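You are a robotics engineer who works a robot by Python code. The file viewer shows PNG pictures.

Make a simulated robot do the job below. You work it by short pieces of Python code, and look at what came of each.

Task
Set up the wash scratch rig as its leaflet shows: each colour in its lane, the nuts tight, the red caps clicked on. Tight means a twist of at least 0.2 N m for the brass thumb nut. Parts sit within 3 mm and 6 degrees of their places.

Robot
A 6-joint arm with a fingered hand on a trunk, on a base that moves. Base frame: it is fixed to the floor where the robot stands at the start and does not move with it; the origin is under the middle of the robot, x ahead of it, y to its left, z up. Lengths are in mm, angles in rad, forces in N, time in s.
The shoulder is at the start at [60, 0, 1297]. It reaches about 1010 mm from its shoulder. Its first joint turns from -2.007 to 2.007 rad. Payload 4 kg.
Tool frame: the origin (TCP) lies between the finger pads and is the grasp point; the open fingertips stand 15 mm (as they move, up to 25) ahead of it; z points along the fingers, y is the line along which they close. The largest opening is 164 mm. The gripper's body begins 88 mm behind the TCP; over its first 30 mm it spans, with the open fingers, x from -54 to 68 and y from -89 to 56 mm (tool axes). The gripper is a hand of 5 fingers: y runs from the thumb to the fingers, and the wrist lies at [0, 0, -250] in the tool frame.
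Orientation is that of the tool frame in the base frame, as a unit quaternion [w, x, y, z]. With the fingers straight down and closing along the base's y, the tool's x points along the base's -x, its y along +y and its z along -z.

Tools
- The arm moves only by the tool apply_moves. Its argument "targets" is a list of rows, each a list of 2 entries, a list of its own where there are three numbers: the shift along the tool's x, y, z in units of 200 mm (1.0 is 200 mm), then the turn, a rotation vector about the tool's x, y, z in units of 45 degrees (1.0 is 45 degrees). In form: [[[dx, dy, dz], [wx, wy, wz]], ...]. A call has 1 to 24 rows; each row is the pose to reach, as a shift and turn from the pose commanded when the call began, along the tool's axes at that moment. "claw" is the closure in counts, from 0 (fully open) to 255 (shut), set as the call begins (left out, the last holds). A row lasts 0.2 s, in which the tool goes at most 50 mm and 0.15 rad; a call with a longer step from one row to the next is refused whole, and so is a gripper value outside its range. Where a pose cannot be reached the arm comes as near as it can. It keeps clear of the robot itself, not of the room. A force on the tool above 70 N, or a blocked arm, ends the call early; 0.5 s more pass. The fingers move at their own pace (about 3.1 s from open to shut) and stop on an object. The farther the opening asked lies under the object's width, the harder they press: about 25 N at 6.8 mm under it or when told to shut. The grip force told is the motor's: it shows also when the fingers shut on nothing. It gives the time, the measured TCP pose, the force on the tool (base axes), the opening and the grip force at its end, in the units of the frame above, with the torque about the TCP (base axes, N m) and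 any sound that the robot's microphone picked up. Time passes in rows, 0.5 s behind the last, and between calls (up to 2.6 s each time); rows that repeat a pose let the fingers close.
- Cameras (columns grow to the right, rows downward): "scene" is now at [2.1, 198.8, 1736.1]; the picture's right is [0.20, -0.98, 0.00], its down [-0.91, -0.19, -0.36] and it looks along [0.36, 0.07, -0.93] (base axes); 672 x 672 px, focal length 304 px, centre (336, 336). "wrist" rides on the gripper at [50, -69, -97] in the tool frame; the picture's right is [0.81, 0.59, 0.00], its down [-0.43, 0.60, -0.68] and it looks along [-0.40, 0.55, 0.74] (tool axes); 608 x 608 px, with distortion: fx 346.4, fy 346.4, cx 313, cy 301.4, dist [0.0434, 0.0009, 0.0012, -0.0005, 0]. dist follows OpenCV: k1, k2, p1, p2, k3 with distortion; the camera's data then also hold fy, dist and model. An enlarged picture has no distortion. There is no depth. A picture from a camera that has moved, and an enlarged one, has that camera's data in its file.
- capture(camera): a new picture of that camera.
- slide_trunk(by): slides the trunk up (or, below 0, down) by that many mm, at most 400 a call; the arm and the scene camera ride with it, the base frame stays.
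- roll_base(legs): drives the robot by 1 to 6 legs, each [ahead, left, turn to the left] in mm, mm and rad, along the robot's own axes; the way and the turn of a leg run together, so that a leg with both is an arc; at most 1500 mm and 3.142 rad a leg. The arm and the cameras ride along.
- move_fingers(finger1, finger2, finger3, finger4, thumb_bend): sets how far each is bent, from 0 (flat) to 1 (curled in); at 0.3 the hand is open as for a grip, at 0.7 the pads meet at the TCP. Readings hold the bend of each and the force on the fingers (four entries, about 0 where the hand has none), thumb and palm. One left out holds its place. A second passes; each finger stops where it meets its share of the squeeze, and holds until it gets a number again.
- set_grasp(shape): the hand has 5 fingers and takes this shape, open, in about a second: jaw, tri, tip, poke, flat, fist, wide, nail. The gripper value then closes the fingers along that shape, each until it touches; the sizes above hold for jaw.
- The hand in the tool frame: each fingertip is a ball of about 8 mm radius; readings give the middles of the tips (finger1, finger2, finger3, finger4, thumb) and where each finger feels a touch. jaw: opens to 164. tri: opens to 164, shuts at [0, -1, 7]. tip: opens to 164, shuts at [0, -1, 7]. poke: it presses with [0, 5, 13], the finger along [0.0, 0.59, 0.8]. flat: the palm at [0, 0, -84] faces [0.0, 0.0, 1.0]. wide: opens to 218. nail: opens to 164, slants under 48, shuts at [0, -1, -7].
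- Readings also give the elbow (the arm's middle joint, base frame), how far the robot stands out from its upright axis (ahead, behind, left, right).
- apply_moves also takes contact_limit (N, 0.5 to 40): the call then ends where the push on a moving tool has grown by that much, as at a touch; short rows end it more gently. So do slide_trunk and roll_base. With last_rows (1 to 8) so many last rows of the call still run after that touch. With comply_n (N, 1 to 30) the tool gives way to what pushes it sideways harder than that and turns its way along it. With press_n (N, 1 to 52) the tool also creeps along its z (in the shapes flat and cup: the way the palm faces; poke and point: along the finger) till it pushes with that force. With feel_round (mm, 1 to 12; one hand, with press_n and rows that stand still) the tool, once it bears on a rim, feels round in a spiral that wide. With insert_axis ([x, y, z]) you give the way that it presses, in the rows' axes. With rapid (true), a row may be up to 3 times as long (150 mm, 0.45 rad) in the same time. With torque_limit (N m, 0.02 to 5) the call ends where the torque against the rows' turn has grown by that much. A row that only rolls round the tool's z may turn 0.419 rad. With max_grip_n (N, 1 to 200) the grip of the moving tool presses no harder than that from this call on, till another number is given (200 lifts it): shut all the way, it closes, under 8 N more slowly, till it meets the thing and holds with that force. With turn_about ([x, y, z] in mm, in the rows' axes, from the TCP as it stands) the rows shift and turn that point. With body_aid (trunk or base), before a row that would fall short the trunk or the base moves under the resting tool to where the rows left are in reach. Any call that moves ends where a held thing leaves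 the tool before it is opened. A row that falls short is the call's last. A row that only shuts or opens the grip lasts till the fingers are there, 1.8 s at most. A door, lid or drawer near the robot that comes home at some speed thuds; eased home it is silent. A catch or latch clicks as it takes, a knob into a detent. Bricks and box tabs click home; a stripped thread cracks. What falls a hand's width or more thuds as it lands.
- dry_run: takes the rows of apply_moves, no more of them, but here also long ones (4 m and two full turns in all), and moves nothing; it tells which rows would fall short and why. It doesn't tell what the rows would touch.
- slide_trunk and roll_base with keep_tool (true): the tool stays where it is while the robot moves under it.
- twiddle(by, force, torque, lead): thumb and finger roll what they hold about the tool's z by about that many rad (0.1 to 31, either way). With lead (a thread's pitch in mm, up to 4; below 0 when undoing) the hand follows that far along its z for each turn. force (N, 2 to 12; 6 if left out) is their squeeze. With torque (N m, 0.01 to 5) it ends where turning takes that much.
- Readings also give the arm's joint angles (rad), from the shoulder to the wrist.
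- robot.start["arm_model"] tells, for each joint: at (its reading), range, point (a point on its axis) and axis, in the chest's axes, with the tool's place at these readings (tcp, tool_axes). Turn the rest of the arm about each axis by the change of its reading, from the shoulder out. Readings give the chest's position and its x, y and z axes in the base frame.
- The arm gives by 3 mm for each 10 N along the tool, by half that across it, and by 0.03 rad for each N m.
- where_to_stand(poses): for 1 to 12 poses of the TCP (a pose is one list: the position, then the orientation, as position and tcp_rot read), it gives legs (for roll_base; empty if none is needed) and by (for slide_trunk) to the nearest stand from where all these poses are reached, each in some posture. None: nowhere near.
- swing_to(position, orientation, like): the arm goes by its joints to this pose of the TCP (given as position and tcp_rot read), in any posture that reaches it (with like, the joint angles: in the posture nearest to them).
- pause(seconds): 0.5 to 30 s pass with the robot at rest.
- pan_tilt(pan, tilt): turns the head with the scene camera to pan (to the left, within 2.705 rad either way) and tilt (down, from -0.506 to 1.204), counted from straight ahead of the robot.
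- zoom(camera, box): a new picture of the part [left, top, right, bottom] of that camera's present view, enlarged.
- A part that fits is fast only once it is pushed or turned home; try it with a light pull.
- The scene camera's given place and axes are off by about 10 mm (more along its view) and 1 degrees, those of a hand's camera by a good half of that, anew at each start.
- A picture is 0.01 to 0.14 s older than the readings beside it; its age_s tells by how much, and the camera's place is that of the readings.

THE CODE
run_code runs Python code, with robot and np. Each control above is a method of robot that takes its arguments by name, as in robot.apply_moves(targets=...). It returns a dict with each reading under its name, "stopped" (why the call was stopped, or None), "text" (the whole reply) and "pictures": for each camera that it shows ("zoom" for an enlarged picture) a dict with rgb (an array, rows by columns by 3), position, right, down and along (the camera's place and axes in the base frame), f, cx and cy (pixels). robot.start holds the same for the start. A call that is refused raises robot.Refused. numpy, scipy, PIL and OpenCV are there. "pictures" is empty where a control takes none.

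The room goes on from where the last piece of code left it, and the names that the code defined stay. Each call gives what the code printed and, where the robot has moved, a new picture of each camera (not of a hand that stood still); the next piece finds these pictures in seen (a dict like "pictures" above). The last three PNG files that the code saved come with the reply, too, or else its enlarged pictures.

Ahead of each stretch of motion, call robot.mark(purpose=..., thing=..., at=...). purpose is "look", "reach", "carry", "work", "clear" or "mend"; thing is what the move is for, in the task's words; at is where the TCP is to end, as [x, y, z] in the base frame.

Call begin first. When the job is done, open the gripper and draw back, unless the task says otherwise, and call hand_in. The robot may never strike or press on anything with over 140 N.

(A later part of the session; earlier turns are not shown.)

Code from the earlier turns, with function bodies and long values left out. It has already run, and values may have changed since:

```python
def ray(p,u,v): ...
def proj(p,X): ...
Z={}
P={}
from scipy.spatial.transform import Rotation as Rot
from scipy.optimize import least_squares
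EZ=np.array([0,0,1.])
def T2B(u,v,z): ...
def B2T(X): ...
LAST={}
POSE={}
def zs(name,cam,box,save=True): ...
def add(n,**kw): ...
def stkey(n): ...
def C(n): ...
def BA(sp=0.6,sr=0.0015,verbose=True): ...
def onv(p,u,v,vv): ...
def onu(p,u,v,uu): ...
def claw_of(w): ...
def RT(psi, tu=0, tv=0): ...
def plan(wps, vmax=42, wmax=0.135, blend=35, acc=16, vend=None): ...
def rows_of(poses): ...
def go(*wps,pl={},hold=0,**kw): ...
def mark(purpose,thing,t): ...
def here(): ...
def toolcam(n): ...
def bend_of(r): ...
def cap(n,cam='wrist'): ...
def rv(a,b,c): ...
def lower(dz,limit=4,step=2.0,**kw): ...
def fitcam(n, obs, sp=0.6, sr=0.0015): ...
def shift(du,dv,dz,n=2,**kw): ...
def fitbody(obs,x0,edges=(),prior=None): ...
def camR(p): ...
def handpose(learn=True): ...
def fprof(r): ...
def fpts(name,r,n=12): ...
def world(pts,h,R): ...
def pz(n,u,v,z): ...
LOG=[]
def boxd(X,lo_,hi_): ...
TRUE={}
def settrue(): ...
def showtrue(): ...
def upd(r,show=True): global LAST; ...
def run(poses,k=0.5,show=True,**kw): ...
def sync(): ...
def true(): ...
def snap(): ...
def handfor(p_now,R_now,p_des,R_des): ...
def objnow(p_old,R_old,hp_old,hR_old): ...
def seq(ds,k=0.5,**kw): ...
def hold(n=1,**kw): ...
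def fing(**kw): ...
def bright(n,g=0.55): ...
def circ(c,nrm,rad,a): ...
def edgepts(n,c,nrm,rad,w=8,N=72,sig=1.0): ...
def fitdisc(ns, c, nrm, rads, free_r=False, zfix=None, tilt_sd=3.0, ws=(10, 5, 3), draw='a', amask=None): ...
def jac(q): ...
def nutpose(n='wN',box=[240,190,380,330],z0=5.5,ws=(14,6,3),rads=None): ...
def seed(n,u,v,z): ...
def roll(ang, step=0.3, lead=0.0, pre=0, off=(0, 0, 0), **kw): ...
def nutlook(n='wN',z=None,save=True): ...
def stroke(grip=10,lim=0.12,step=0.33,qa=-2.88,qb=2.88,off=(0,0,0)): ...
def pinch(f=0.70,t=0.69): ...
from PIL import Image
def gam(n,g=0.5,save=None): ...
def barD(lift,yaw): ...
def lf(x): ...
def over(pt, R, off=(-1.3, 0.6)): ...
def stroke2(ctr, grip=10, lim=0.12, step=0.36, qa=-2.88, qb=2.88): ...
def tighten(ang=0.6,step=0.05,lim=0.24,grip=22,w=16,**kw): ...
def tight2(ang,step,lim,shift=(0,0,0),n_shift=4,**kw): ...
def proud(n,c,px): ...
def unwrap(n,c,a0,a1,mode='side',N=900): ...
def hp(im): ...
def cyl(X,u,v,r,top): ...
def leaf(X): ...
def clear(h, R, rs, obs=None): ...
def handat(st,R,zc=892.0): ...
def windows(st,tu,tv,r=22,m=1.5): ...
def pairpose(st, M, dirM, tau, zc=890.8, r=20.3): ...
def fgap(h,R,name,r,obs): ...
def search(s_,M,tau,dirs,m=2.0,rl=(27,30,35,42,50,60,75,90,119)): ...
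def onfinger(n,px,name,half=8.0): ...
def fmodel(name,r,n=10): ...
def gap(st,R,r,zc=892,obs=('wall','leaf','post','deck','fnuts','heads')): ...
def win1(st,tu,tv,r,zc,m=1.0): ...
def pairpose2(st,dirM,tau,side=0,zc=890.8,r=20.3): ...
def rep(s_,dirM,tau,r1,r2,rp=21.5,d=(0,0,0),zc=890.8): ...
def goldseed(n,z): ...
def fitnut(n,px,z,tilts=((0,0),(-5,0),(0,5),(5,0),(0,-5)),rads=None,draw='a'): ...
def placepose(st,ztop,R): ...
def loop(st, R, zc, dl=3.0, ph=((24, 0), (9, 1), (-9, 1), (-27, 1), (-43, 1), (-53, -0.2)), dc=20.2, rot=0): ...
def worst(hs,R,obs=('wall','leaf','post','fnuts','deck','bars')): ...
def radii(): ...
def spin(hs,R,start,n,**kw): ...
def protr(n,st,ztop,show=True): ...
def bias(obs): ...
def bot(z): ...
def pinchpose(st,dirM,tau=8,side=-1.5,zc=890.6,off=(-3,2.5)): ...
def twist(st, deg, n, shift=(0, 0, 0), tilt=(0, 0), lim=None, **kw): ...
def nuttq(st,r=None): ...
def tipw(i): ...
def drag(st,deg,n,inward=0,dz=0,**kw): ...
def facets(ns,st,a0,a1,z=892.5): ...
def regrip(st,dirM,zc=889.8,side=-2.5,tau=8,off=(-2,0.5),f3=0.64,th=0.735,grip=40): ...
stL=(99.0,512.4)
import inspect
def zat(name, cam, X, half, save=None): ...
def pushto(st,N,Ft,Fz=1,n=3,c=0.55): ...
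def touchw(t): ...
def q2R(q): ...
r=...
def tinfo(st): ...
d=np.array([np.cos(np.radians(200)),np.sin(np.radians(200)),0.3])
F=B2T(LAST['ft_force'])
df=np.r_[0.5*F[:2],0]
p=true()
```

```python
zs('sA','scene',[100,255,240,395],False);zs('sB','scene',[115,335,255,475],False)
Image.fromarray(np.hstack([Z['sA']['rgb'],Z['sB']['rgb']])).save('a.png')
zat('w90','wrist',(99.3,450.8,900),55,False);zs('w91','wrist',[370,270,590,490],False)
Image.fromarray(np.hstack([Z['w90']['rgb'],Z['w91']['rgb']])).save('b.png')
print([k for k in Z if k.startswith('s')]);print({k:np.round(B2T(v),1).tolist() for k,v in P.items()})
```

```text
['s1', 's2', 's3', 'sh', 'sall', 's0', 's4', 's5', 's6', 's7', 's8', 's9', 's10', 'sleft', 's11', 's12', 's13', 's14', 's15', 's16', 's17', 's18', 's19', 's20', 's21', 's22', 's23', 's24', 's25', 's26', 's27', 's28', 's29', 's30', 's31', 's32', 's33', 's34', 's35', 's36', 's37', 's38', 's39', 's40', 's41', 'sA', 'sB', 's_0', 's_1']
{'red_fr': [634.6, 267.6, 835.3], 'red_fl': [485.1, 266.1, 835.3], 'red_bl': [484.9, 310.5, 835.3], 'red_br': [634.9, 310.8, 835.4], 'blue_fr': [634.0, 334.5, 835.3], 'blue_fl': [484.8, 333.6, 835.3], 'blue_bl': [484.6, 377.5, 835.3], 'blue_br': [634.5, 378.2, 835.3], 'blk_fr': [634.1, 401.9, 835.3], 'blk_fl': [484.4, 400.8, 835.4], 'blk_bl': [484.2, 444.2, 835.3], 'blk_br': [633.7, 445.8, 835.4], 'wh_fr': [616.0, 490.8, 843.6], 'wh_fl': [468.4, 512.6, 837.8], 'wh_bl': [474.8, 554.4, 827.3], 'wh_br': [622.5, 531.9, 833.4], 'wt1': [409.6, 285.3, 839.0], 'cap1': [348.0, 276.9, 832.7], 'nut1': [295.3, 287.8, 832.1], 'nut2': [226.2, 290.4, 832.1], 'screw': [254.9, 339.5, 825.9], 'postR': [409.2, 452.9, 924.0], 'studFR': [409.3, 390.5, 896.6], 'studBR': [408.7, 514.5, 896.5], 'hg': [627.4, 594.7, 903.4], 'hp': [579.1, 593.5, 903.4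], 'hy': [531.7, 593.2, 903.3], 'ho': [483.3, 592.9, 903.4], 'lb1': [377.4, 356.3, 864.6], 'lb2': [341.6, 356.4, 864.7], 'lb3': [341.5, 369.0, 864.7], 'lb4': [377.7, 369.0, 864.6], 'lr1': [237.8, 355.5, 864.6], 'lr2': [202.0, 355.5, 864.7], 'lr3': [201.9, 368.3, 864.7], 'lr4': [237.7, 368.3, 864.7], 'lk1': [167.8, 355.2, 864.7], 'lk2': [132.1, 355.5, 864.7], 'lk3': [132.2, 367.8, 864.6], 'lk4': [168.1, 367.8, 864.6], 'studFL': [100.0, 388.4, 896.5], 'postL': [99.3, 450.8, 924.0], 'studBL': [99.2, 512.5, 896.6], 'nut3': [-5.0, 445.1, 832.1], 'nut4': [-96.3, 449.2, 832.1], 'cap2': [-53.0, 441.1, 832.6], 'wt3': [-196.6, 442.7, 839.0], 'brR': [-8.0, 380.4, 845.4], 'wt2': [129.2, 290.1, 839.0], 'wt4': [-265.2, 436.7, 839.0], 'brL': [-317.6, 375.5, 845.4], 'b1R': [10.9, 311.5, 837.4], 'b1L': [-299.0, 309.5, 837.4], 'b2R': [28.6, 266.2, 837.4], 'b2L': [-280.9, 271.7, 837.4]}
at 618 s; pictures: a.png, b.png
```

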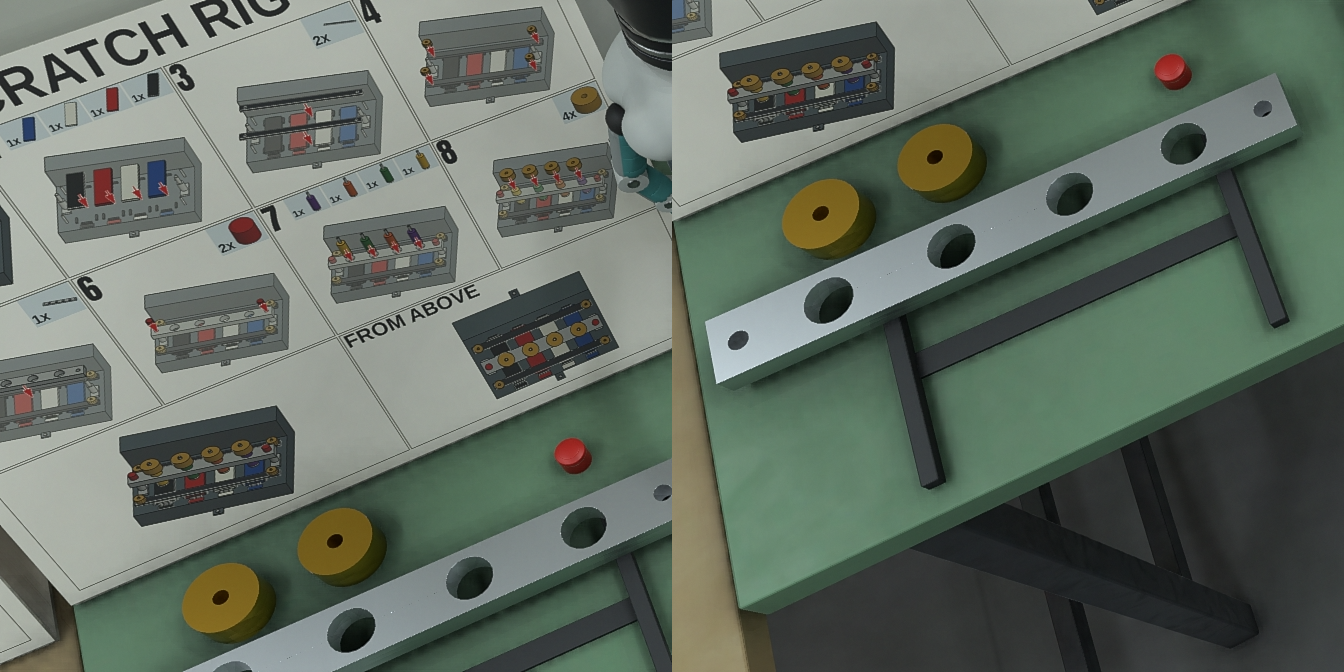

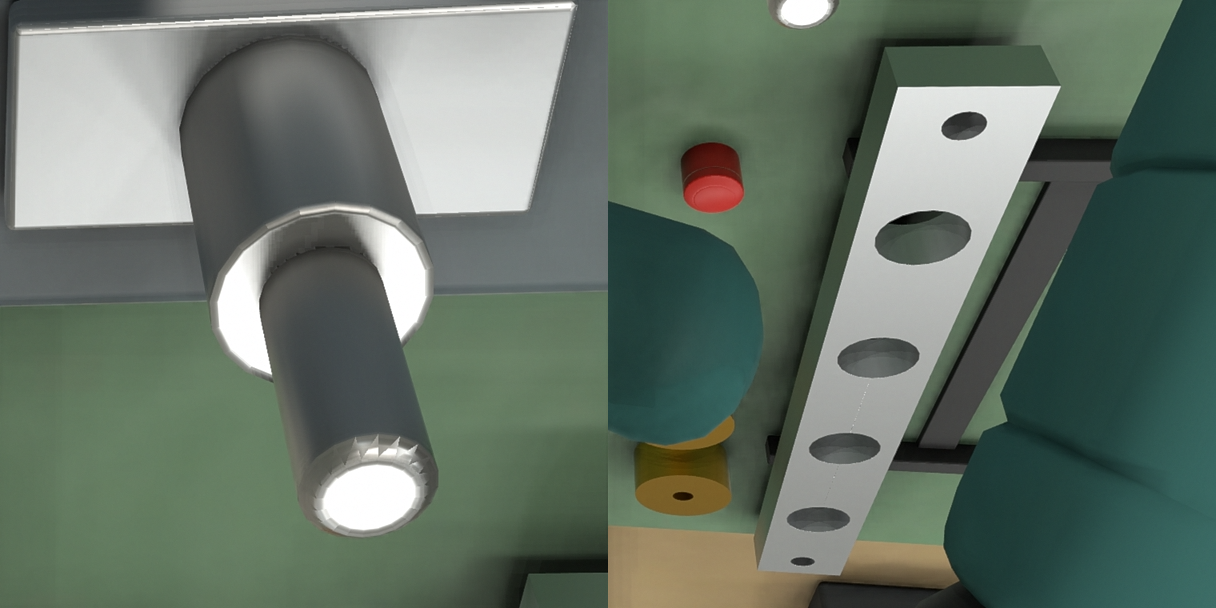

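```python
for n,sh,tp in (('w90',(322,297),(369,498)),('w87',(301,153),(352,472))):
    ct=pz(n,*tp,924);o,d=ray(n,*sh);o=B2T(o);d=B2T(d);t=((ct[:2]-o[:2])@d[:2])/(d[:2]@d[:2]);print(n,ct,o+t*d)
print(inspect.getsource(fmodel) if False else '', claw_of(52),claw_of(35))
bc=(B2T(P['brL'])+B2T(P['brR']))/2;print(bc)
# hole centres in the present wrist view
for px in ((963-608,125),(803-608,561),(923-608,237),(878-608,357),(845-608,448),(818-608,518)): print(pz('w91',*px,845.3))
print(robot.start['arm_model'].keys() if isinstance(robot.start['arm_model'],dict) else '')
```

```text
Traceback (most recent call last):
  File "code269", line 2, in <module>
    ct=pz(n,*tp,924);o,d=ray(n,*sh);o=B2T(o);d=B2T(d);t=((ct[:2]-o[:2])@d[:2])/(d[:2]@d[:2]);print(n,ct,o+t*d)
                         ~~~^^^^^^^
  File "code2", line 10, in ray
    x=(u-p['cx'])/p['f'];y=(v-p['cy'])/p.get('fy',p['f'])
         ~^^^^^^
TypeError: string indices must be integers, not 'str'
at 618 s; pictures: none, as the robot has not moved
```

```python
for n,sh,tp in (('w90',(322,297),(369,498)),('w87',(301,153),(352,472))):
    ct=pz(n,*tp,924);o,d=ray(C(n),*sh);o=B2T(o);d=B2T(d);t=((ct[:2]-o[:2])@d[:2])/(d[:2]@d[:2]);print(n,ct,o+t*d)
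print(claw_of(52),claw_of(35))
bc=(B2T(P['brL'])+B2T(P['brR']))/2;print(bc)
for px in ((963-608,125),(803-608,561),(923-608,237),(878-608,357),(845-608,448),(818-608,518)): print(pz('w91',*px,845.3))
for px in ((1263-672,108),(738-672,340),(1183-672,143),(1069-672,194),(951-672,246),(828-672,300),(935-672,157)): print(pz('sB',*px,845.3))
```

```text
w90 [ 98.3 449.4 924. ] [ 98.4 449.2 897.5]
w87 [ 98.8 450.1 924. ] [ 98.9 449.6 897.2]
174 201
[-162.8  377.9  845.4]
[ -8.6 379.6 845.3]
[-321.7  374.3  845.3]
[-58.6 378.4 845.3]
[-129.1  377.5  845.3]
[-200.   376.1  845.3]
[-269.9  375.5  845.3]
[ -8.  380.8 845.3]
[-318.4  375.8  845.3]
[-58.5 380.2 845.3]
[-128.6  378.7  845.3]
[-198.4  377.6  845.3]
[-268.6  376.7  845.3]
[-194.9  438.8  845.3]
at 618 s; pictures: none, as the robot has not moved
```

```python
mark('reach','silver bridge',(-162.8,381.2,846))
sync();go((85,470,975),(-60,395,975,125),(-162.8,381.2,935,90.9),(-162.8,381.2,885,90.9),pl=dict(vmax=26,wmax=0.125,blend=45),w=52,max_grip_n=25)
print(LAST['fingertips'],LAST['shape'])
```

```text
t=622.7 [-163.7  381.8  882.3] psi 90.78 tilt [0.31, -0.1] F [ 0.8 -0.  -0.1] Tq [0.01, 0.01, 0.0] w 52.2 g 0.0 ff [0.0, 0.0, 0.0, 0.1, 0.1, 0.0]
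   err [-0.9  0.6 -2.7] [-0.1, -0.31, -0.12]
[[111.0, -35.2, -8.4], [20.5, 28.1, 6.8], [-19.9, 27.1, 7.2], [-110.5, -35.9, -8.4], [-0.3, -33.7, 7.7]] tip
at 623 s; pictures: scene, wrist
```

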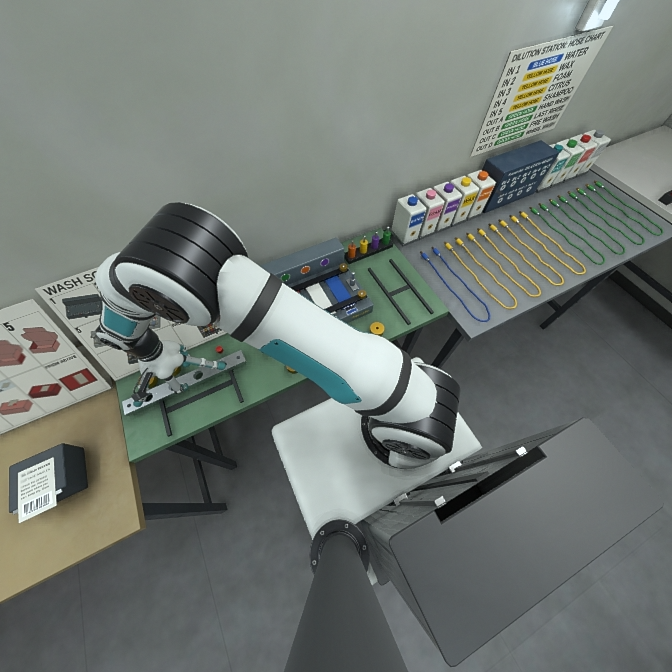

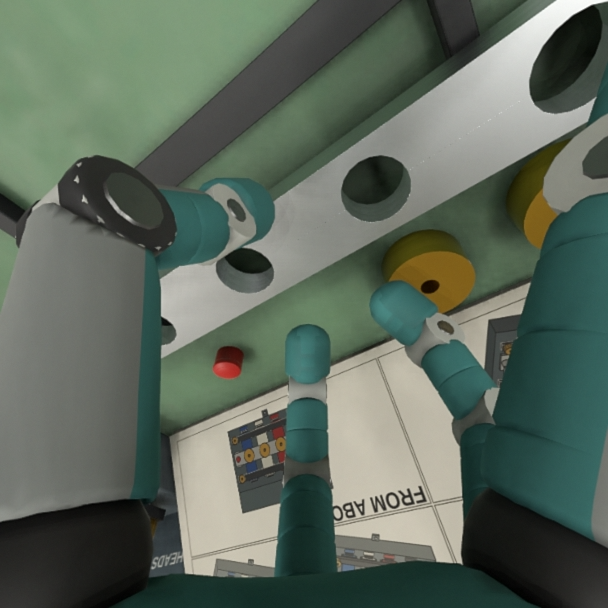

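```python
zs('w92','wrist',[320,130,430,240],False);zs('w93','wrist',[195,215,295,315],False);zs('w94','wrist',[488,0,608,120],False);cap('wA')
hs=[]
for n,px in (('w94',(570,57)),('w92',(376,188)),('w93',(245,268))):
    c,nn=fitdisc(n,seed('wA',*px,845.3),EZ,[13.5],zfix=(845.3,0.3),tilt_sd=0.3,free_r=True,draw={'w92':'a','w93':'b','w94':'c'}[n]);hs.append(B2T(c))
hs=np.array(hs);print(np.degrees(np.arctan2(*(hs[2]-hs[0])[[1,0]])),(hs[1]+hs[2])/2,pz('wA',430,287,839.1))
```

```text
disc [-247.2  349.3  845.3] lean [0.0, -0.0] r [13.5] inl 1.00
  disc [-198.7  376.9  845.3] lean [-0.0, 0.0] r [13.77] inl 0.87
  disc [-128.3  377.7  845.3] lean [0.0, -2.3] r [13.93] inl 0.67
13.410099711771737 [-163.5  377.3  845.3] [-197.3  442.8  839.1]
at 623 s; pictures: c.png, a.png, b.png
```

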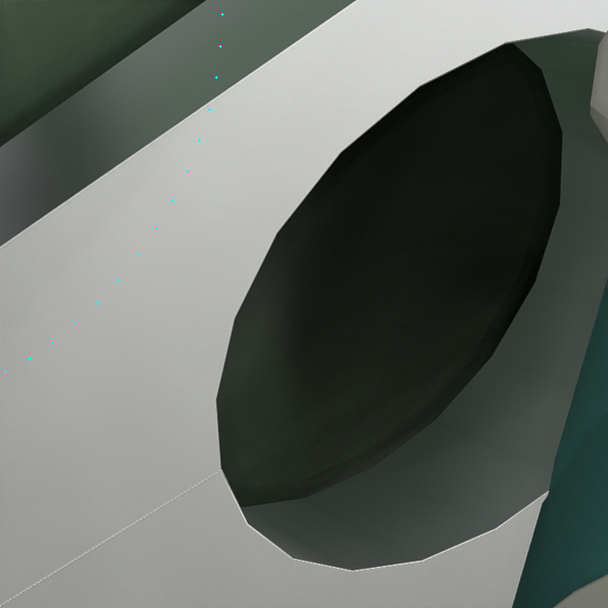

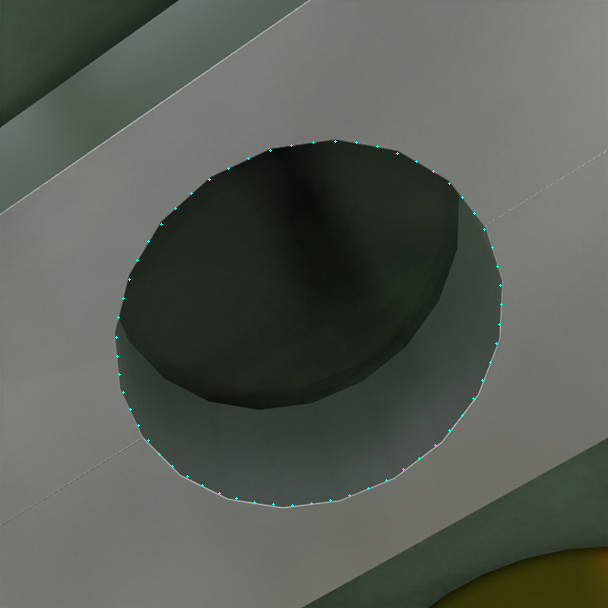

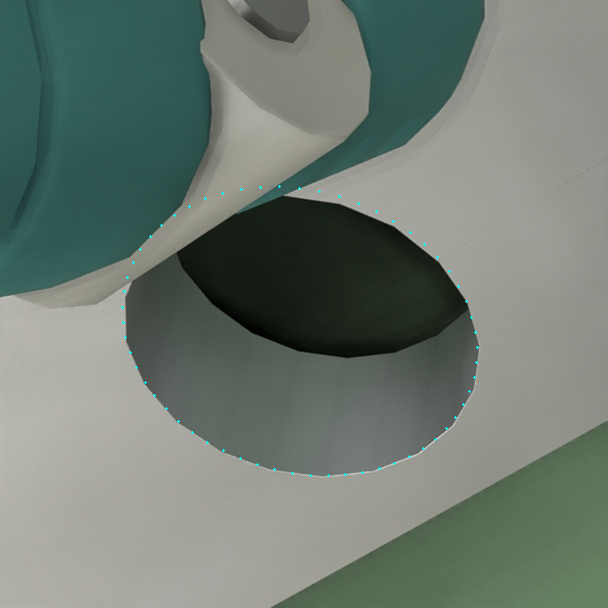

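```python
print(pz('wA',250,115,828),pz('wA',225,85,828))
go((-164.5,380,846.5,90.9),pl=dict(vmax=20,vend=6),contact_limit=4)
print(true())
hold(2,w=30,max_grip_n=25);print(LAST['fingertips'])
```

```text
[-170.4  330.2  828. ] [-169.4  317.6  828. ]
t=624.7 [-166.3  380.8  843.2] psi 90.70 tilt [-0.02, 0.03] F [-0.2 -0.  -0.1] Tq [0.04, 0.0, 0.01] w 52.2 g 0.0 ff [0.0, 0.3, 0.1, 0.0, 0.0, 0.0]
   | touch: [-, [27.4, 40.7, 3.5], -, -, -]
   err [-1.8  0.8 -3.3] [0.03, 0.02, -0.2]
[-166.3  380.8  843.2]
t=627.0 [-167.8  381.6  842.2] psi 90.73 tilt [0.01, 0.05] F [ 0.2 -0.1 -0.4] Tq [0.03, -0.03, -0.02] w 40.6 g 25.2 ff [0.4, 13.2, 13.3, 0.5, 25.5, 0.0]
   | mean force: [-0.16, -0.38, 0.39]
   | touch: [[94.2, -22.9, -3.0], [13.7, 17.7, 5.1], [-13.4, 17.4, 5.3], [-92.0, -22.6, -3.0], [-0.2, -22.9, 6.3]]
   err [-2.4  1.2 -2.7] [0.04, -0.02, -0.07]
[[98.4, -33.1, 1.2], [13.7, 22.1, 5.3], [-12.9, 21.6, 4.5], [-93.8, -30.6, 3.5], [0.7, -28.3, 5.6]]
at 627 s; pictures: scene, wrist
```

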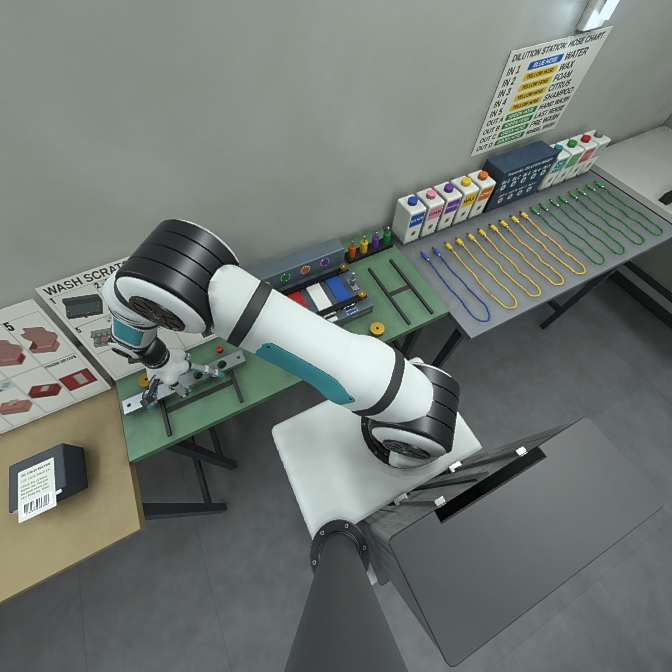

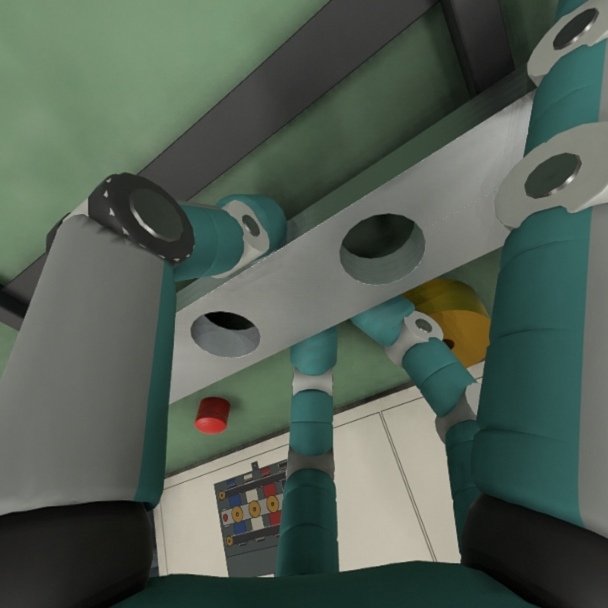

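```python
def holes(tag,zt,pxs=((383,248),(226,333)),draw=('a','b')):
    cap('wA');out=[]
    for i,px in enumerate(pxs):
        n='w_%d'%i;x,y=px;zs(n,'wrist',[x-55,y-55,x+55,y+55],False)
        c,nn=fitdisc(n,seed('wA',*px,zt),EZ,[13.65],tilt_sd=3,draw=draw[i]);out.append((c,nn))
    return out
hb=holes('',845.3)
for c,nn in hb: print('tool',TRUE['R'].T@(c-TRUE['p']))
hb0=[TRUE['R'].T@(c-TRUE['p']) for c,nn in hb]
mark('carry','silver bridge',(251,455,935))
sync();seq([(0,0,4),(0,0,12),(0,0,26),(0,0,40)],k=0);print(LAST['fingertips'])
hb=holes('',885.3)
for c,nn in hb: print('tool',TRUE['R'].T@(c-TRUE['p']))
```

```text
disc [-199.2  377.5  844.1] lean [0.1, -0.4] r [13.65] inl 0.79
  disc [-129.5  378.3  844.5] lean [-0.1, -0.2] r [13.65] inl 0.93
tool [31.4 -3.7 -2. ]
tool [-38.3  -3.8  -2.3]
t=628.4 [-166.7  379.7  886.5] psi 90.72 tilt [-0.16, 0.04] F [-0.4  0.1 -5.3] Tq [0.01, 0.01, -0.02] w 40.1 g 24.6 ff [0.0, 11.7, 10.6, 0.0, 21.2, 0.1]
   | touch: [-, [15.6, 19.1, 15.2], [-14.6, 19.7, 15.4], -, [-0.2, -20.4, 5.4]]
   err [ 1.1 -1.9  4.3] [-0.02, 0.17, -0.0]
[[97.7, -32.1, 2.4], [12.3, 23.0, 5.9], [-11.6, 22.1, 6.7], [-89.1, -28.8, 5.2], [-0.6, -25.1, 3.9]]
  disc [-198.3  376.1  885.5] lean [-3.9, -1.2] r [13.65] inl 0.51
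  disc [-152.5  357.7  911.9] lean [2.3, -0.1] r [13.65] inl 0.75
tool [31.6 -3.3  1.1]
tool [-13.9 -22.2 -25.5]
at 628 s; pictures: scene, wrist, a.png, b.png
```

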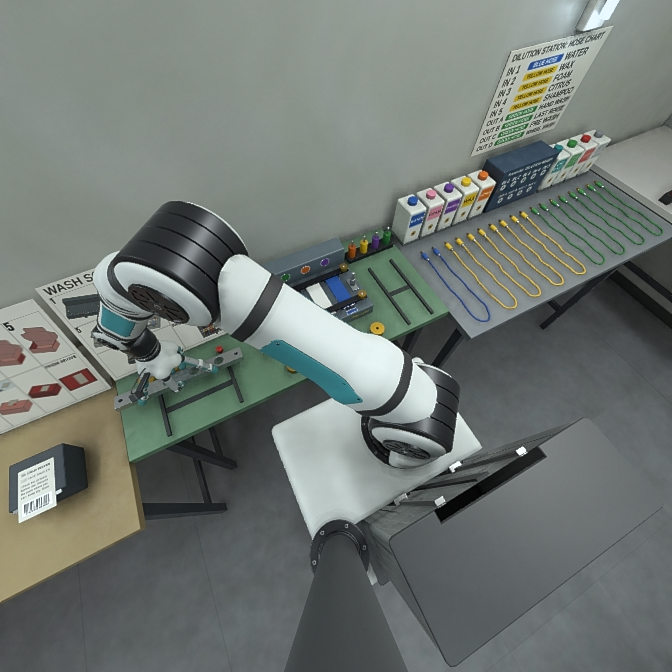

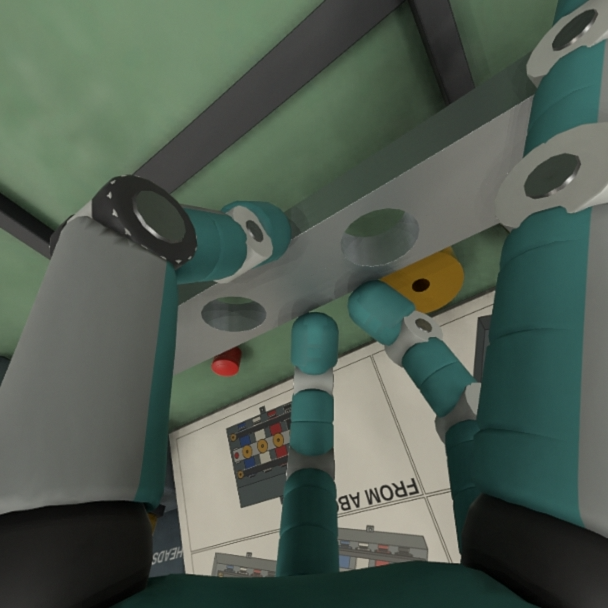

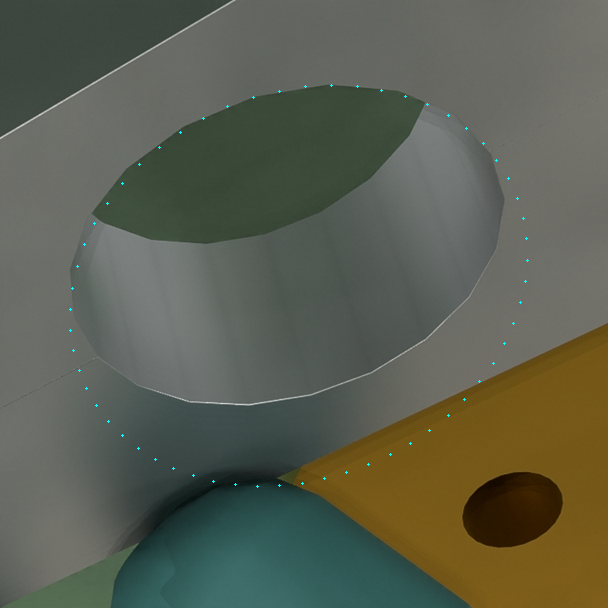

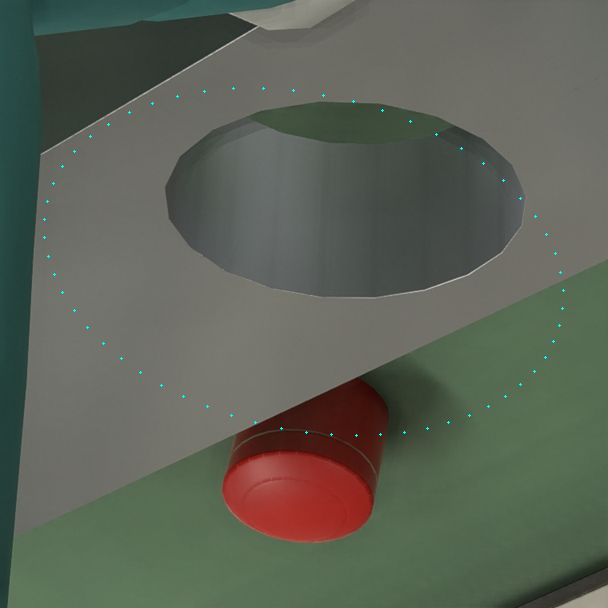

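```python
mark('mend','silver bridge',(-165,381,845))
sync();seq([(0.4,0.6,-10),(0.8,1.2,-20),(1,1.5,-26),(1,1.5,-30),(1,1.5,-34),(1,1.5,-38),(1,1.5,-41)],k=0,contact_limit=9);print(LAST['fingertips'])
```

```text
t=629.1 [-167.2  381.2  888.3] psi 90.83 tilt [-0.09, 0.15] F [ 0.3 -0.   0.8] Tq [0.01, 0.01, 0.02] w 18.9 g 22.3 ff [0.0, 0.0, 0.0, 0.0, 0.0, 0.0]
   | stopped in row 1: the held thing left the tool; the commanded pose is now the measured one
[[97.7, -32.1, 2.4], [6.8, 6.6, -0.1], [-6.2, 5.9, -0.4], [-89.1, -28.8, 5.2], [-0.6, -6.0, -1.8]]
at 629 s; pictures: scene, wrist
```

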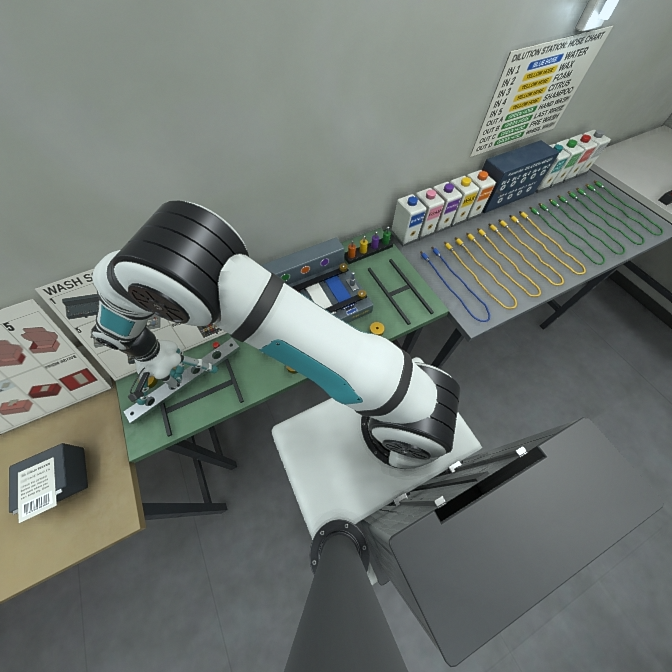

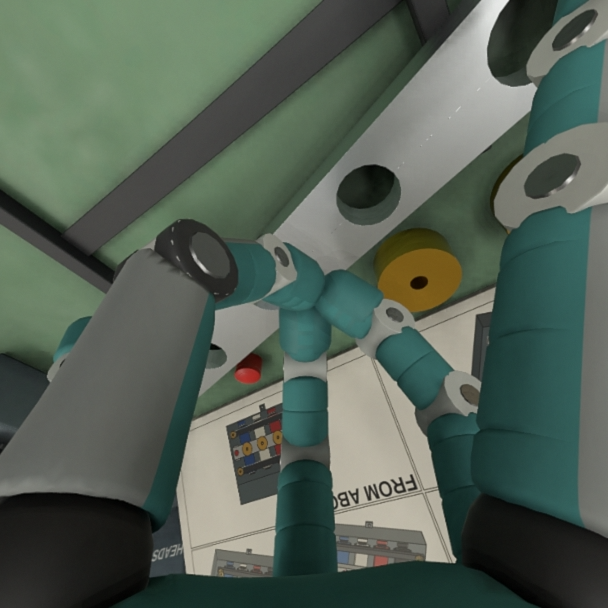

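```python
print(LAST['text'][:600])
zs('sA','scene',[115,320,255,460]);zs('sB','scene',[185,320,255,390]);
zs('w95','wrist',[150,250,350,450]);cap('wA')
```

```text
time: 629.1
position: [94.3, 404.4, 888.4]
tcp_rot: [-0.001, 0.311, 0.951, 0.001]
ft_force: [0.2, -0.2, 0.8]
wrist_torque: [0.01, 0.0, 0.02]
gripper_width: 18.9
finger_force: 22.3
shape: tip
bend: [0.18, 0.72, 0.73, 0.27, 0.67]
finger forces: [0.0, 0.0, 0.0, 0.0, 0.0, 0.0]
fingertips: [[97.7, -32.1, 2.4], [6.8, 6.6, -0.1], [-6.2, 5.9, -0.4], [-89.1, -28.8, 5.2], [-0.6, -6.0, -1.8]]
joint angles: [-0.787, 0.813, 0.0, 1.616, 0.002, 0.707, 0.768]
elbow: [135.6, 111.5, 1422.8]
joints allow a turn about the tool's z of: [2.094, -3.665]
trunk travel left (down, up): [-735.0, 255.0]
robot x, y, headi
at 630 s; pictures: sA.png, sB.png, w95.png
```

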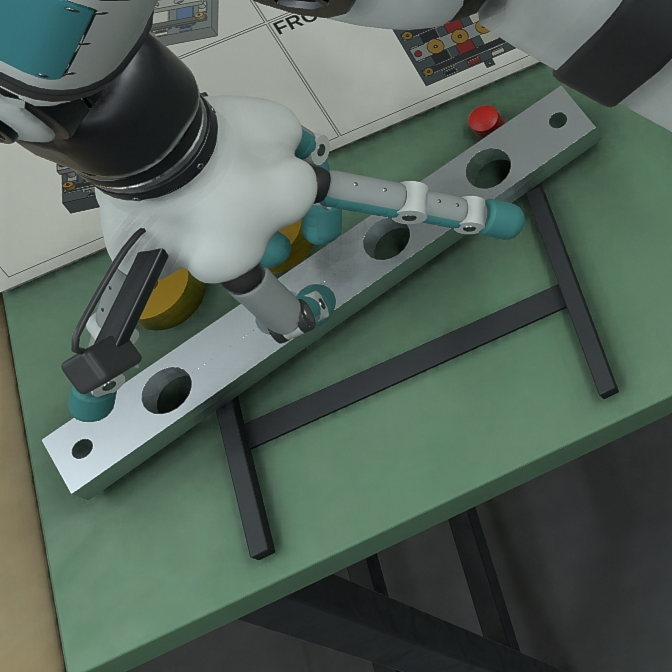

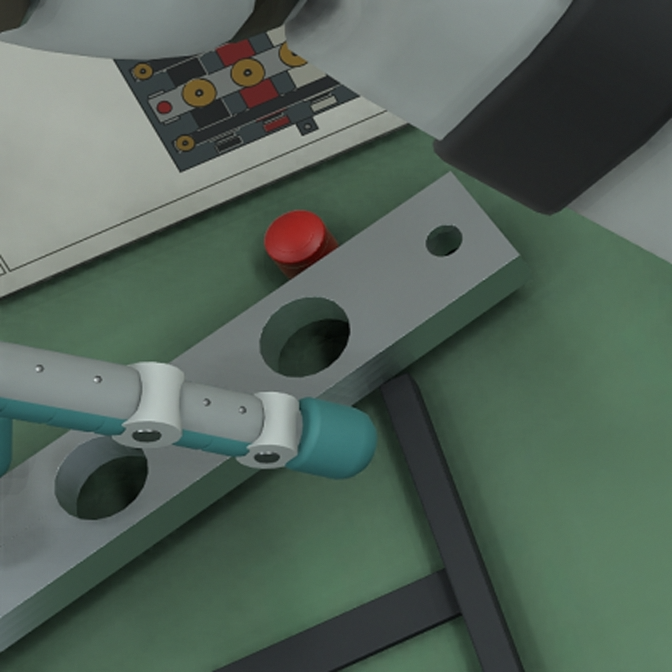

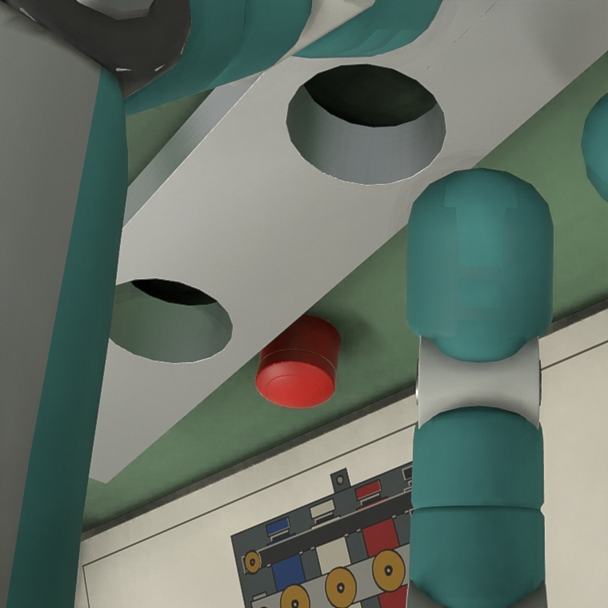

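```python
def fitrigid(obs,p0,rv0,prior=None):
    def f(x):
        R=Rot.from_rotvec(np.radians(x[3:])).as_matrix();r=[]
        for n,X,px in obs: r.append((proj(C(n),T2B(*(x[:3]+R@np.array(X,float))))[0]-px)/1.5)
        if prior: r.append(prior(x))
        return np.concatenate(r)
    so=least_squares(f,np.r_[p0,rv0]);print('  pose',np.round(so.x,2).tolist(),'res',np.round(so.fun*1.5,1).tolist());return so.x
obs=[('sA',(-170.5,19.75,0),(42,440)),('sA',(-170.5,-19.75,0),(73,493)),('sA',(170.5,19.75,0),(562,86)),('sA',(170.5,-19.75,0),(597,128)),('sA',(-154.9,0,0),(82,448)),('sA',(154.9,0,0),(558,120)),('sA',(-104.7,0,0),(167,390)),('sA',(104.7,0,0),(488,168)),
('sB',(170.5,19.75,0),(451,171)),('sB',(170.5,-19.75,0),(521,256)),('sB',(154.9,0,0),(444,240)),('w95',(34.9,0,0),(365,122)),('w95',(170.5,19.75,0),(105,484))]
xb=fitrigid(obs,[-163,385,845],[0,0,12])
print(pz('sB',296,236,832.8),pz('w95',297,383,832.8),pz('sB',403,378,828.4))
print(LAST['fingertips']);r=robot.capture(camera='wrist');Image.fromarray(r['pictures']['wrist']['rgb']).save('a.png');print(r['text'][:900])
```

```text
pose [-164.5, 389.33, 844.38, 1.97, 0.17, 14.94] res [-0.8, 1.2, -1.0, 2.1, 0.3, -0.7, -0.1, -0.3, 1.4, 1.3, 0.3, 1.0, 1.0, 0.8, 0.4, 1.3, 1.5, -0.3, 0.9, -0.7, 0.5, 2.0, 2.7, 2.3, -0.7, 0.0]
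[-57.9 460.3 832.8] [-58.6 459.8 832.8] [-42.6 399.2 828.4]
[[97.7, -32.1, 2.4], [6.8, 6.6, -0.1], [-6.2, 5.9, -0.4], [-89.1, -28.8, 5.2], [-0.6, -6.0, -1.8]]
taken
at 630 s; pictures: a.png
```

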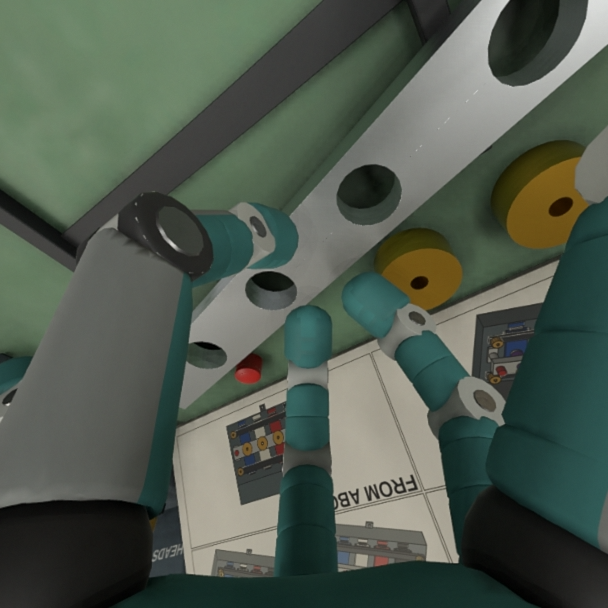

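```python
Lg=LOG[-2];p1,R1=Lg['p1'],Lg['R1']
for n,px in (('w_0',(288,245)),('w_1',(345,199))):
    best=None
    for z in (884,880,876):
        c,nn=fitdisc(n,seed(n,*px,z),T2B(0,np.sin(0.3),np.cos(0.3)),[13.65],tilt_sd=15,ws=(30,15,8,4,2),draw='a' if n=='w_0' else 'b')
    print('tool',R1.T@(c-p1),np.degrees(R1.T@nn))
# how the bars were held
for i,L in enumerate(LOG[:10]): print(i,np.round(B2T(L['p1'])),L['kw'])
for n,r in sorted(POSE.items(),key=lambda x:x[1]['time'] if x[1] else 0):
    if r and r['time']<330 and n[0]=='w' and max(r['finger forces'])>1: print(n,r['time'],r['shape'],np.round(B2T(np.array(r['position']))),r['ft_force'][2],r['finger forces'][:5],r['fingertips'][1:3],r['fingertips'][4],r.get('touch'))
```

```text
disc [-197.8  377.8  878.3] lean [1.9, 12.7] r [13.65] inl 0.85
  disc [-197.8  377.8  878.3] lean [1.9, 12.7] r [13.65] inl 0.85
  disc [-197.8  377.8  878.3] lean [1.9, 12.7] r [13.65] inl 0.85
tool [31.  -1.6  8.3] [ -1.9  12.7 -55.8]
  disc [-128.   378.5  875. ] lean [2.3, 12.8] r [13.65] inl 0.95
  disc [-128.   378.5  875.1] lean [2.3, 12.8] r [13.65] inl 0.95
  disc [-128.   378.5  875. ] lean [2.3, 12.8] r [13.65] inl 0.96
tool [-38.7  -1.7  11.4] [ -2.3  12.8 -55.8]
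0 [-146.  310.  843.] {'contact_limit': 2.5}
1 [256. 511. 915.] {}
2 [254. 504. 916.] {}
3 [252. 506. 898.] {'contact_limit': 3}
4 [255. 507. 890.] {'contact_limit': 3}
5 [263. 435. 955.] {}
6 [296. 287. 858.] {'claw': 197}
7 [295. 286. 838.] {'contact_limit': 3}
8 [295. 286. 837.] {'max_grip_n': 10, 'claw': 224}
9 [410. 389. 933.] {}
w17 19.0 fingers [227. 437. 895.] -0.6 [0.0, 8.3, 7.6, 0.0, 15.9] [[19.8, 34.1, 9.2], [-21.2, 33.9, 10.0]] [-0.3, -20.8, 6.3] [None, [20.1, 29.1, 9.2], [-20.7, 28.9, 8.9], None, [-0.4, -16.4, 6.2]]
w18 19.0 fingers [227. 437. 895.] -0.6 [0.0, 8.3, 7.6, 0.0, 15.9] [[19.8, 34.1, 9.2], [-21.2, 33.9, 10.0]] [-0.3, -20.8, 6.3] [None, [20.1, 29.1, 9.2], [-20.7, 28.9, 8.9], None, [-0.4, -16.4, 6.2]]
w19 19.0 fingers [227. 437. 895.] -0.6 [0.0, 8.3, 7.6, 0.0, 15.9] [[19.8, 34.1, 9.2], [-21.2, 33.9, 10.0]] [-0.3, -20.8, 6.3] [None, [20.1, 29.1, 9.2], [-20.7, 28.9, 8.9], None, [-0.4, -16.4, 6.2]]
w20 27.1 fingers [231. 443. 883.] 1.9 [0.1, 0.0, 0.0, 0.0, 2.4] [[31.6, 45.8, 6.5], [-31.5, 43.3, 5.7]] [-0.1, -22.1, 6.8] [None, None, None, None, [5.0, -23.1, 15.7]]
w21 27.1 fingers [231. 443. 883.] 1.9 [0.1, 0.0, 0.0, 0.0, 2.4] [[31.6, 45.8, 6.5], [-31.5, 43.3, 5.7]] [-0.1, -22.1, 6.8] [None, None, None, None, [5.0, -23.1, 15.7]]
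w26 35.3 fingers [553. 421. 842.] 1.5 [0.0, 1.0, 0.8, 0.0, 1.9] [[21.2, 28.7, 7.5], [-20.8, 29.8, 8.5]] [-0.5, -29.7, 7.3] [None, [20.5, 22.1, 6.5], [-20.9, 22.8, 8.5], None, [-0.3, -22.8, 6.7]]
w31 54.0 fingers [566. 356. 846.] 3.5 [0.0, 2.6, 2.7, 0.0, 5.8] [[22.0, 31.3, 10.6], [-23.1, 33.1, 9.2]] [0.2, -24.3, 7.1] [None, [21.9, 26.3, 9.8], [-23.0, 25.7, 10.0], None, [0.1, -19.8, 6.4]]
w32 58.6 fingers [354. 440. 892.] 0.1 [0.0, 3.0, 2.7, 0.1, 5.7] [[22.4, 33.0, 10.6], [-22.6, 32.9, 11.4]] [0.3, -24.2, 6.3] [None, [21.4, 26.5, 9.2], [-23.5, 27.1, 10.5], None, [-0.4, -18.2, 5.7]]
w33 58.6 fingers [354. 440. 892.] 0.1 [0.0, 3.0, 2.7, 0.1, 5.7] [[22.4, 33.0, 10.6], [-22.6, 32.9, 11.4]] [0.3, -24.2, 6.3] [None, [21.4, 26.5, 9.2], [-23.5, 27.1, 10.5], None, [-0.4, -18.2, 5.7]]
w34 58.6 fingers [354. 440. 892.] 0.1 [0.0, 3.0, 2.7, 0.1, 5.7] [[22.4, 33.0, 10.6], [-22.6, 32.9, 11.4]] [0.3, -24.2, 6.3] [None, [21.4, 26.5, 9.2], [-23.5, 27.1, 10.5], None, [-0.4, -18.2, 5.7]]
w35 58.6 fingers [354. 440. 892.] 0.1 [0.0, 3.0, 2.7, 0.1, 5.7] [[22.4, 33.0, 10.6], [-22.6, 32.9, 11.4]] [0.3, -24.2, 6.3] [None, [21.4, 26.5, 9.2], [-23.5, 27.1, 10.5], None, [-0.4, -18.2, 5.7]]
w36 58.6 fingers [354. 440. 892.] 0.1 [0.0, 3.0, 2.7, 0.1, 5.7] [[22.4, 33.0, 10.6], [-22.6, 32.9, 11.4]] [0.3, -24.2, 6.3] [None, [21.4, 26.5, 9.2], [-23.5, 27.1, 10.5], None, [-0.4, -18.2, 5.7]]
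w43 75.8 fingers [285. 440. 893.] -0.4 [0.0, 1.8, 1.8, 0.0, 3.6] [[22.8, 34.4, 9.2], [-23.7, 33.3, 10.1]] [0.3, -23.6, 6.2] [None, [24.2, 28.1, 9.3], [-23.9, 25.3, 10.1], None, [0.4, -18.1, 7.5]]
w44 75.8 fingers [285. 440. 893.] -0.4 [0.0, 1.8, 1.8, 0.0, 3.6] [[22.8, 34.4, 9.2], [-23.7, 33.3, 10.1]] [0.3, -23.6, 6.2] [None, [24.2, 28.1, 9.3], [-23.9, 25.3, 10.1], None, [0.4, -18.1, 7.5]]
w45 75.8 fingers [285. 440. 893.] -0.4 [0.0, 1.8, 1.8, 0.0, 3.6] [[22.8, 34.4, 9.2], [-23.7, 33.3, 10.1]] [0.3, -23.6, 6.2] [None, [24.2, 28.1, 9.3], [-23.9, 25.3, 10.1], None, [0.4, -18.1, 7.5]]
w51 92.0 tri [257. 390. 920.] -1.3 [0.0, 7.6, 7.7, 0.1, 15.4] [[10.6, 12.7, 6.3], [-9.6, 12.9, 5.4]] [-0.3, -16.9, 7.4] [None, [10.6, 7.2, 6.2], [-9.8, 7.9, 5.9], None, [-0.1, -11.1, 6.8]]
w52 92.0 tri [257. 390. 920.] -1.3 [0.0, 7.6, 7.7, 0.1, 15.4] [[10.6, 12.7, 6.3], [-9.6, 12.9, 5.4]] [-0.3, -16.9, 7.4] [None, [10.6, 7.2, 6.2], [-9.8, 7.9, 5.9], None, [-0.1, -11.1, 6.8]]
w53 92.0 tri [257. 390. 920.] -1.3 [0.0, 7.6, 7.7, 0.1, 15.4] [[10.6, 12.7, 6.3], [-9.6, 12.9, 5.4]] [-0.3, -16.9, 7.4] [None, [10.6, 7.2, 6.2], [-9.8, 7.9, 5.9], None, [-0.1, -11.1, 6.8]]
w54 92.0 tri [257. 390. 920.] -1.3 [0.0, 7.6, 7.7, 0.1, 15.4] [[10.6, 12.7, 6.3], [-9.6, 12.9, 5.4]] [-0.3, -16.9, 7.4] [None, [10.6, 7.2, 6.2], [-9.8, 7.9, 5.9], None, [-0.1, -11.1, 6.8]]
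w55 92.7 tri [255. 389. 916.] -1.6 [0.0, 7.6, 7.7, 0.0, 15.4] [[10.6, 12.7, 6.3], [-9.6, 12.9, 5.4]] [-0.3, -16.9, 7.4] [None, [9.9, 8.2, 5.4], [-10.5, 7.9, 5.9], None, [0.4, -11.9, 7.3]]
w57 103.5 fingers [-146.  311.  843.] 2.0 [0.0, 3.4, 3.4, 0.0, 7.8] [[11.3, 17.9, 10.4], [-12.3, 18.3, 9.6]] [0.6, -14.1, 9.6] [None, [11.8, 12.1, 8.8], [-12.4, 13.5, 7.7], None, [0.2, -9.9, 11.4]]
w58 108.0 fingers [256. 512. 916.] -1.7 [0.0, 4.9, 4.4, 0.0, 9.4] [[11.0, 20.2, 12.3], [-12.2, 20.3, 10.2]] [0.6, -11.3, 7.9] [None, [11.9, 14.6, 10.8], [-12.8, 13.8, 9.8], None, [0.5, -5.8, 8.9]]
w59 108.0 fingers [256. 512. 916.] -1.7 [0.0, 4.9, 4.4, 0.0, 9.4] [[11.0, 20.2, 12.3], [-12.2, 20.3, 10.2]] [0.6, -11.3, 7.9] [None, [11.9, 14.6, 10.8], [-12.8, 13.8, 9.8], None, [0.5, -5.8, 8.9]]
w60 108.0 fingers [256. 512. 916.] -1.7 [0.0, 4.9, 4.4, 0.0, 9.4] [[11.0, 20.2, 12.3], [-12.2, 20.3, 10.2]] [0.6, -11.3, 7.9] [None, [11.9, 14.6, 10.8], [-12.8, 13.8, 9.8], None, [0.5, -5.8, 8.9]]
w63 123.6 tip [410. 390. 934.] -0.6 [0.1, 5.0, 6.4, 0.0, 7.8] [[10.6, 14.3, 6.2], [-11.6, 15.8, 6.6]] [0.2, -18.2, 5.9] [None, [6.0, 11.2, 6.6], [-7.8, 11.5, 5.7], None, [-0.9, -13.6, 5.7]]
w64 123.6 tip [410. 390. 934.] -0.6 [0.1, 5.0, 6.4, 0.0, 7.8] [[10.6, 14.3, 6.2], [-11.6, 15.8, 6.6]] [0.2, -18.2, 5.9] [None, [6.0, 11.2, 6.6], [-7.8, 11.5, 5.7], None, [-0.9, -13.6, 5.7]]
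w65 123.6 tip [410. 390. 934.] -0.6 [0.1, 5.0, 6.4, 0.0, 7.8] [[10.6, 14.3, 6.2], [-11.6, 15.8, 6.6]] [0.2, -18.2, 5.9] [None, [6.0, 11.2, 6.6], [-7.8, 11.5, 5.7], None, [-0.9, -13.6, 5.7]]
w66 124.6 tip [408. 386. 917.] -1.8 [0.1, 5.1, 6.3, 0.0, 7.9] [[10.6, 14.3, 6.2], [-11.6, 15.8, 6.6]] [0.2, -18.2, 5.9] [None, [5.8, 11.4, 6.6], [-7.2, 12.1, 6.5], None, [-0.9, -12.8, 6.0]]
w67 124.6 tip [408. 386. 917.] -1.8 [0.1, 5.1, 6.3, 0.0, 7.9] [[10.6, 14.3, 6.2], [-11.6, 15.8, 6.6]] [0.2, -18.2, 5.9] [None, [5.8, 11.4, 6.6], [-7.2, 12.1, 6.5], None, [-0.9, -12.8, 6.0]]
at 630 s; pictures: a.png, b.png
```

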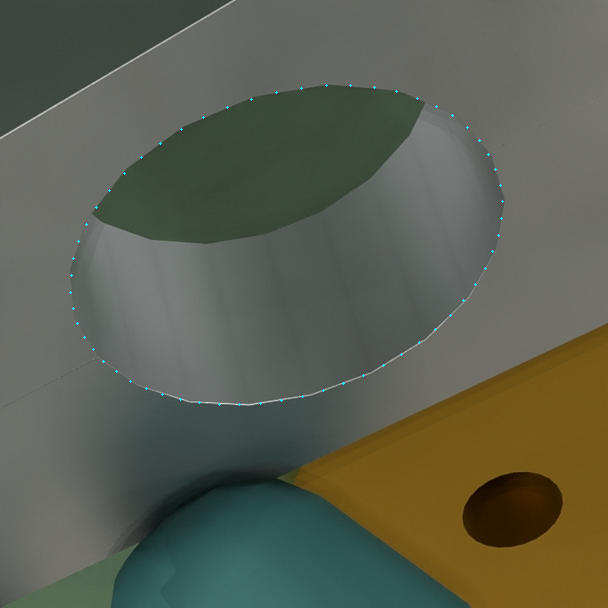

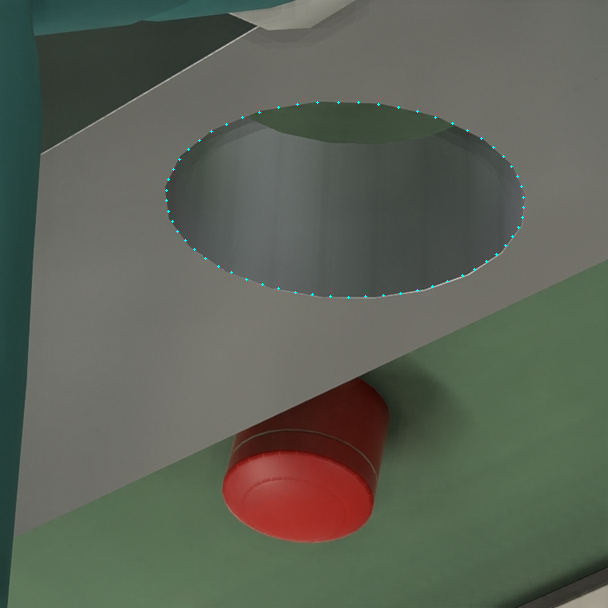

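```python
mark('mend','silver bridge',(-166.5,391,841))
def brpose(xb):
    a=np.radians(xb[5]);R=RT(90+xb[5]);return over(xb[:3],R)+3*np.array([-np.sin(a),np.cos(a),0]),R
h,R=brpose(xb);print(h)
sync();go((h[0],h[1],868,R),pl=dict(vmax=12,wmax=0.07),w=51,max_grip_n=16)
cap('wA');Rb=Rot.from_rotvec(np.radians(xb[3:])).as_matrix()
def bh(xb,draw=('a','b'),ts=3):
    Rb=Rot.from_rotvec(np.radians(xb[3:])).as_matrix();out=[]
    for i,s in enumerate((-34.9,34.9)):
        X=xb[:3]+Rb@np.array([s,0,0]);n='w_%d'%i;zat(n,'wrist',X,58,False)
        out.append(fitdisc(n,T2B(*X),T2B(*Rb[:,2]),[13.65],tilt_sd=ts,ws=(25,12,6,3,2),draw=draw[i]))
    a,b=B2T(out[0][0]),B2T(out[1][0]);d=b-a;c=(a+b)/2
    print('   centre',np.round(c,1),'len %.1f yaw %.2f rise %.2f'%(np.linalg.norm(d),np.degrees(np.arctan2(d[1],d[0])),np.degrees(d[2]/np.linalg.norm(d))),'tool',np.round(TRUE['R'].T@(T2B(*c)-TRUE['p']),1))
    return c,d,out
c,d,out=bh(xb)
```

```text
[-166.4  391.3  844.4]
t=631.7 [-166.5  391.7  868.6] psi 104.96 tilt [-0.25, -0.03] F [1.  0.2 0. ] Tq [-0.02, -0.0, -0.02] w 50.8 g 0.0 ff [0.1, 0.0, 0.0, 0.0, 0.0, 0.0]
   err [-0.1  0.4  0.6] [-0.03, 0.25, 0.02]
  disc [-198.8  380.7  846.1] lean [-0.1, 0.0] r [13.65] inl 0.88
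  disc [-131.3  398.5  846.4] lean [0.0, 0.2] r [13.65] inl 0.93
   centre [-165.1  389.6  846.3] len 69.7 yaw 14.80 rise 0.20 tool [-1.  -2.4 22.4]
at 632 s; pictures: scene, wrist, a.png, b.png
```

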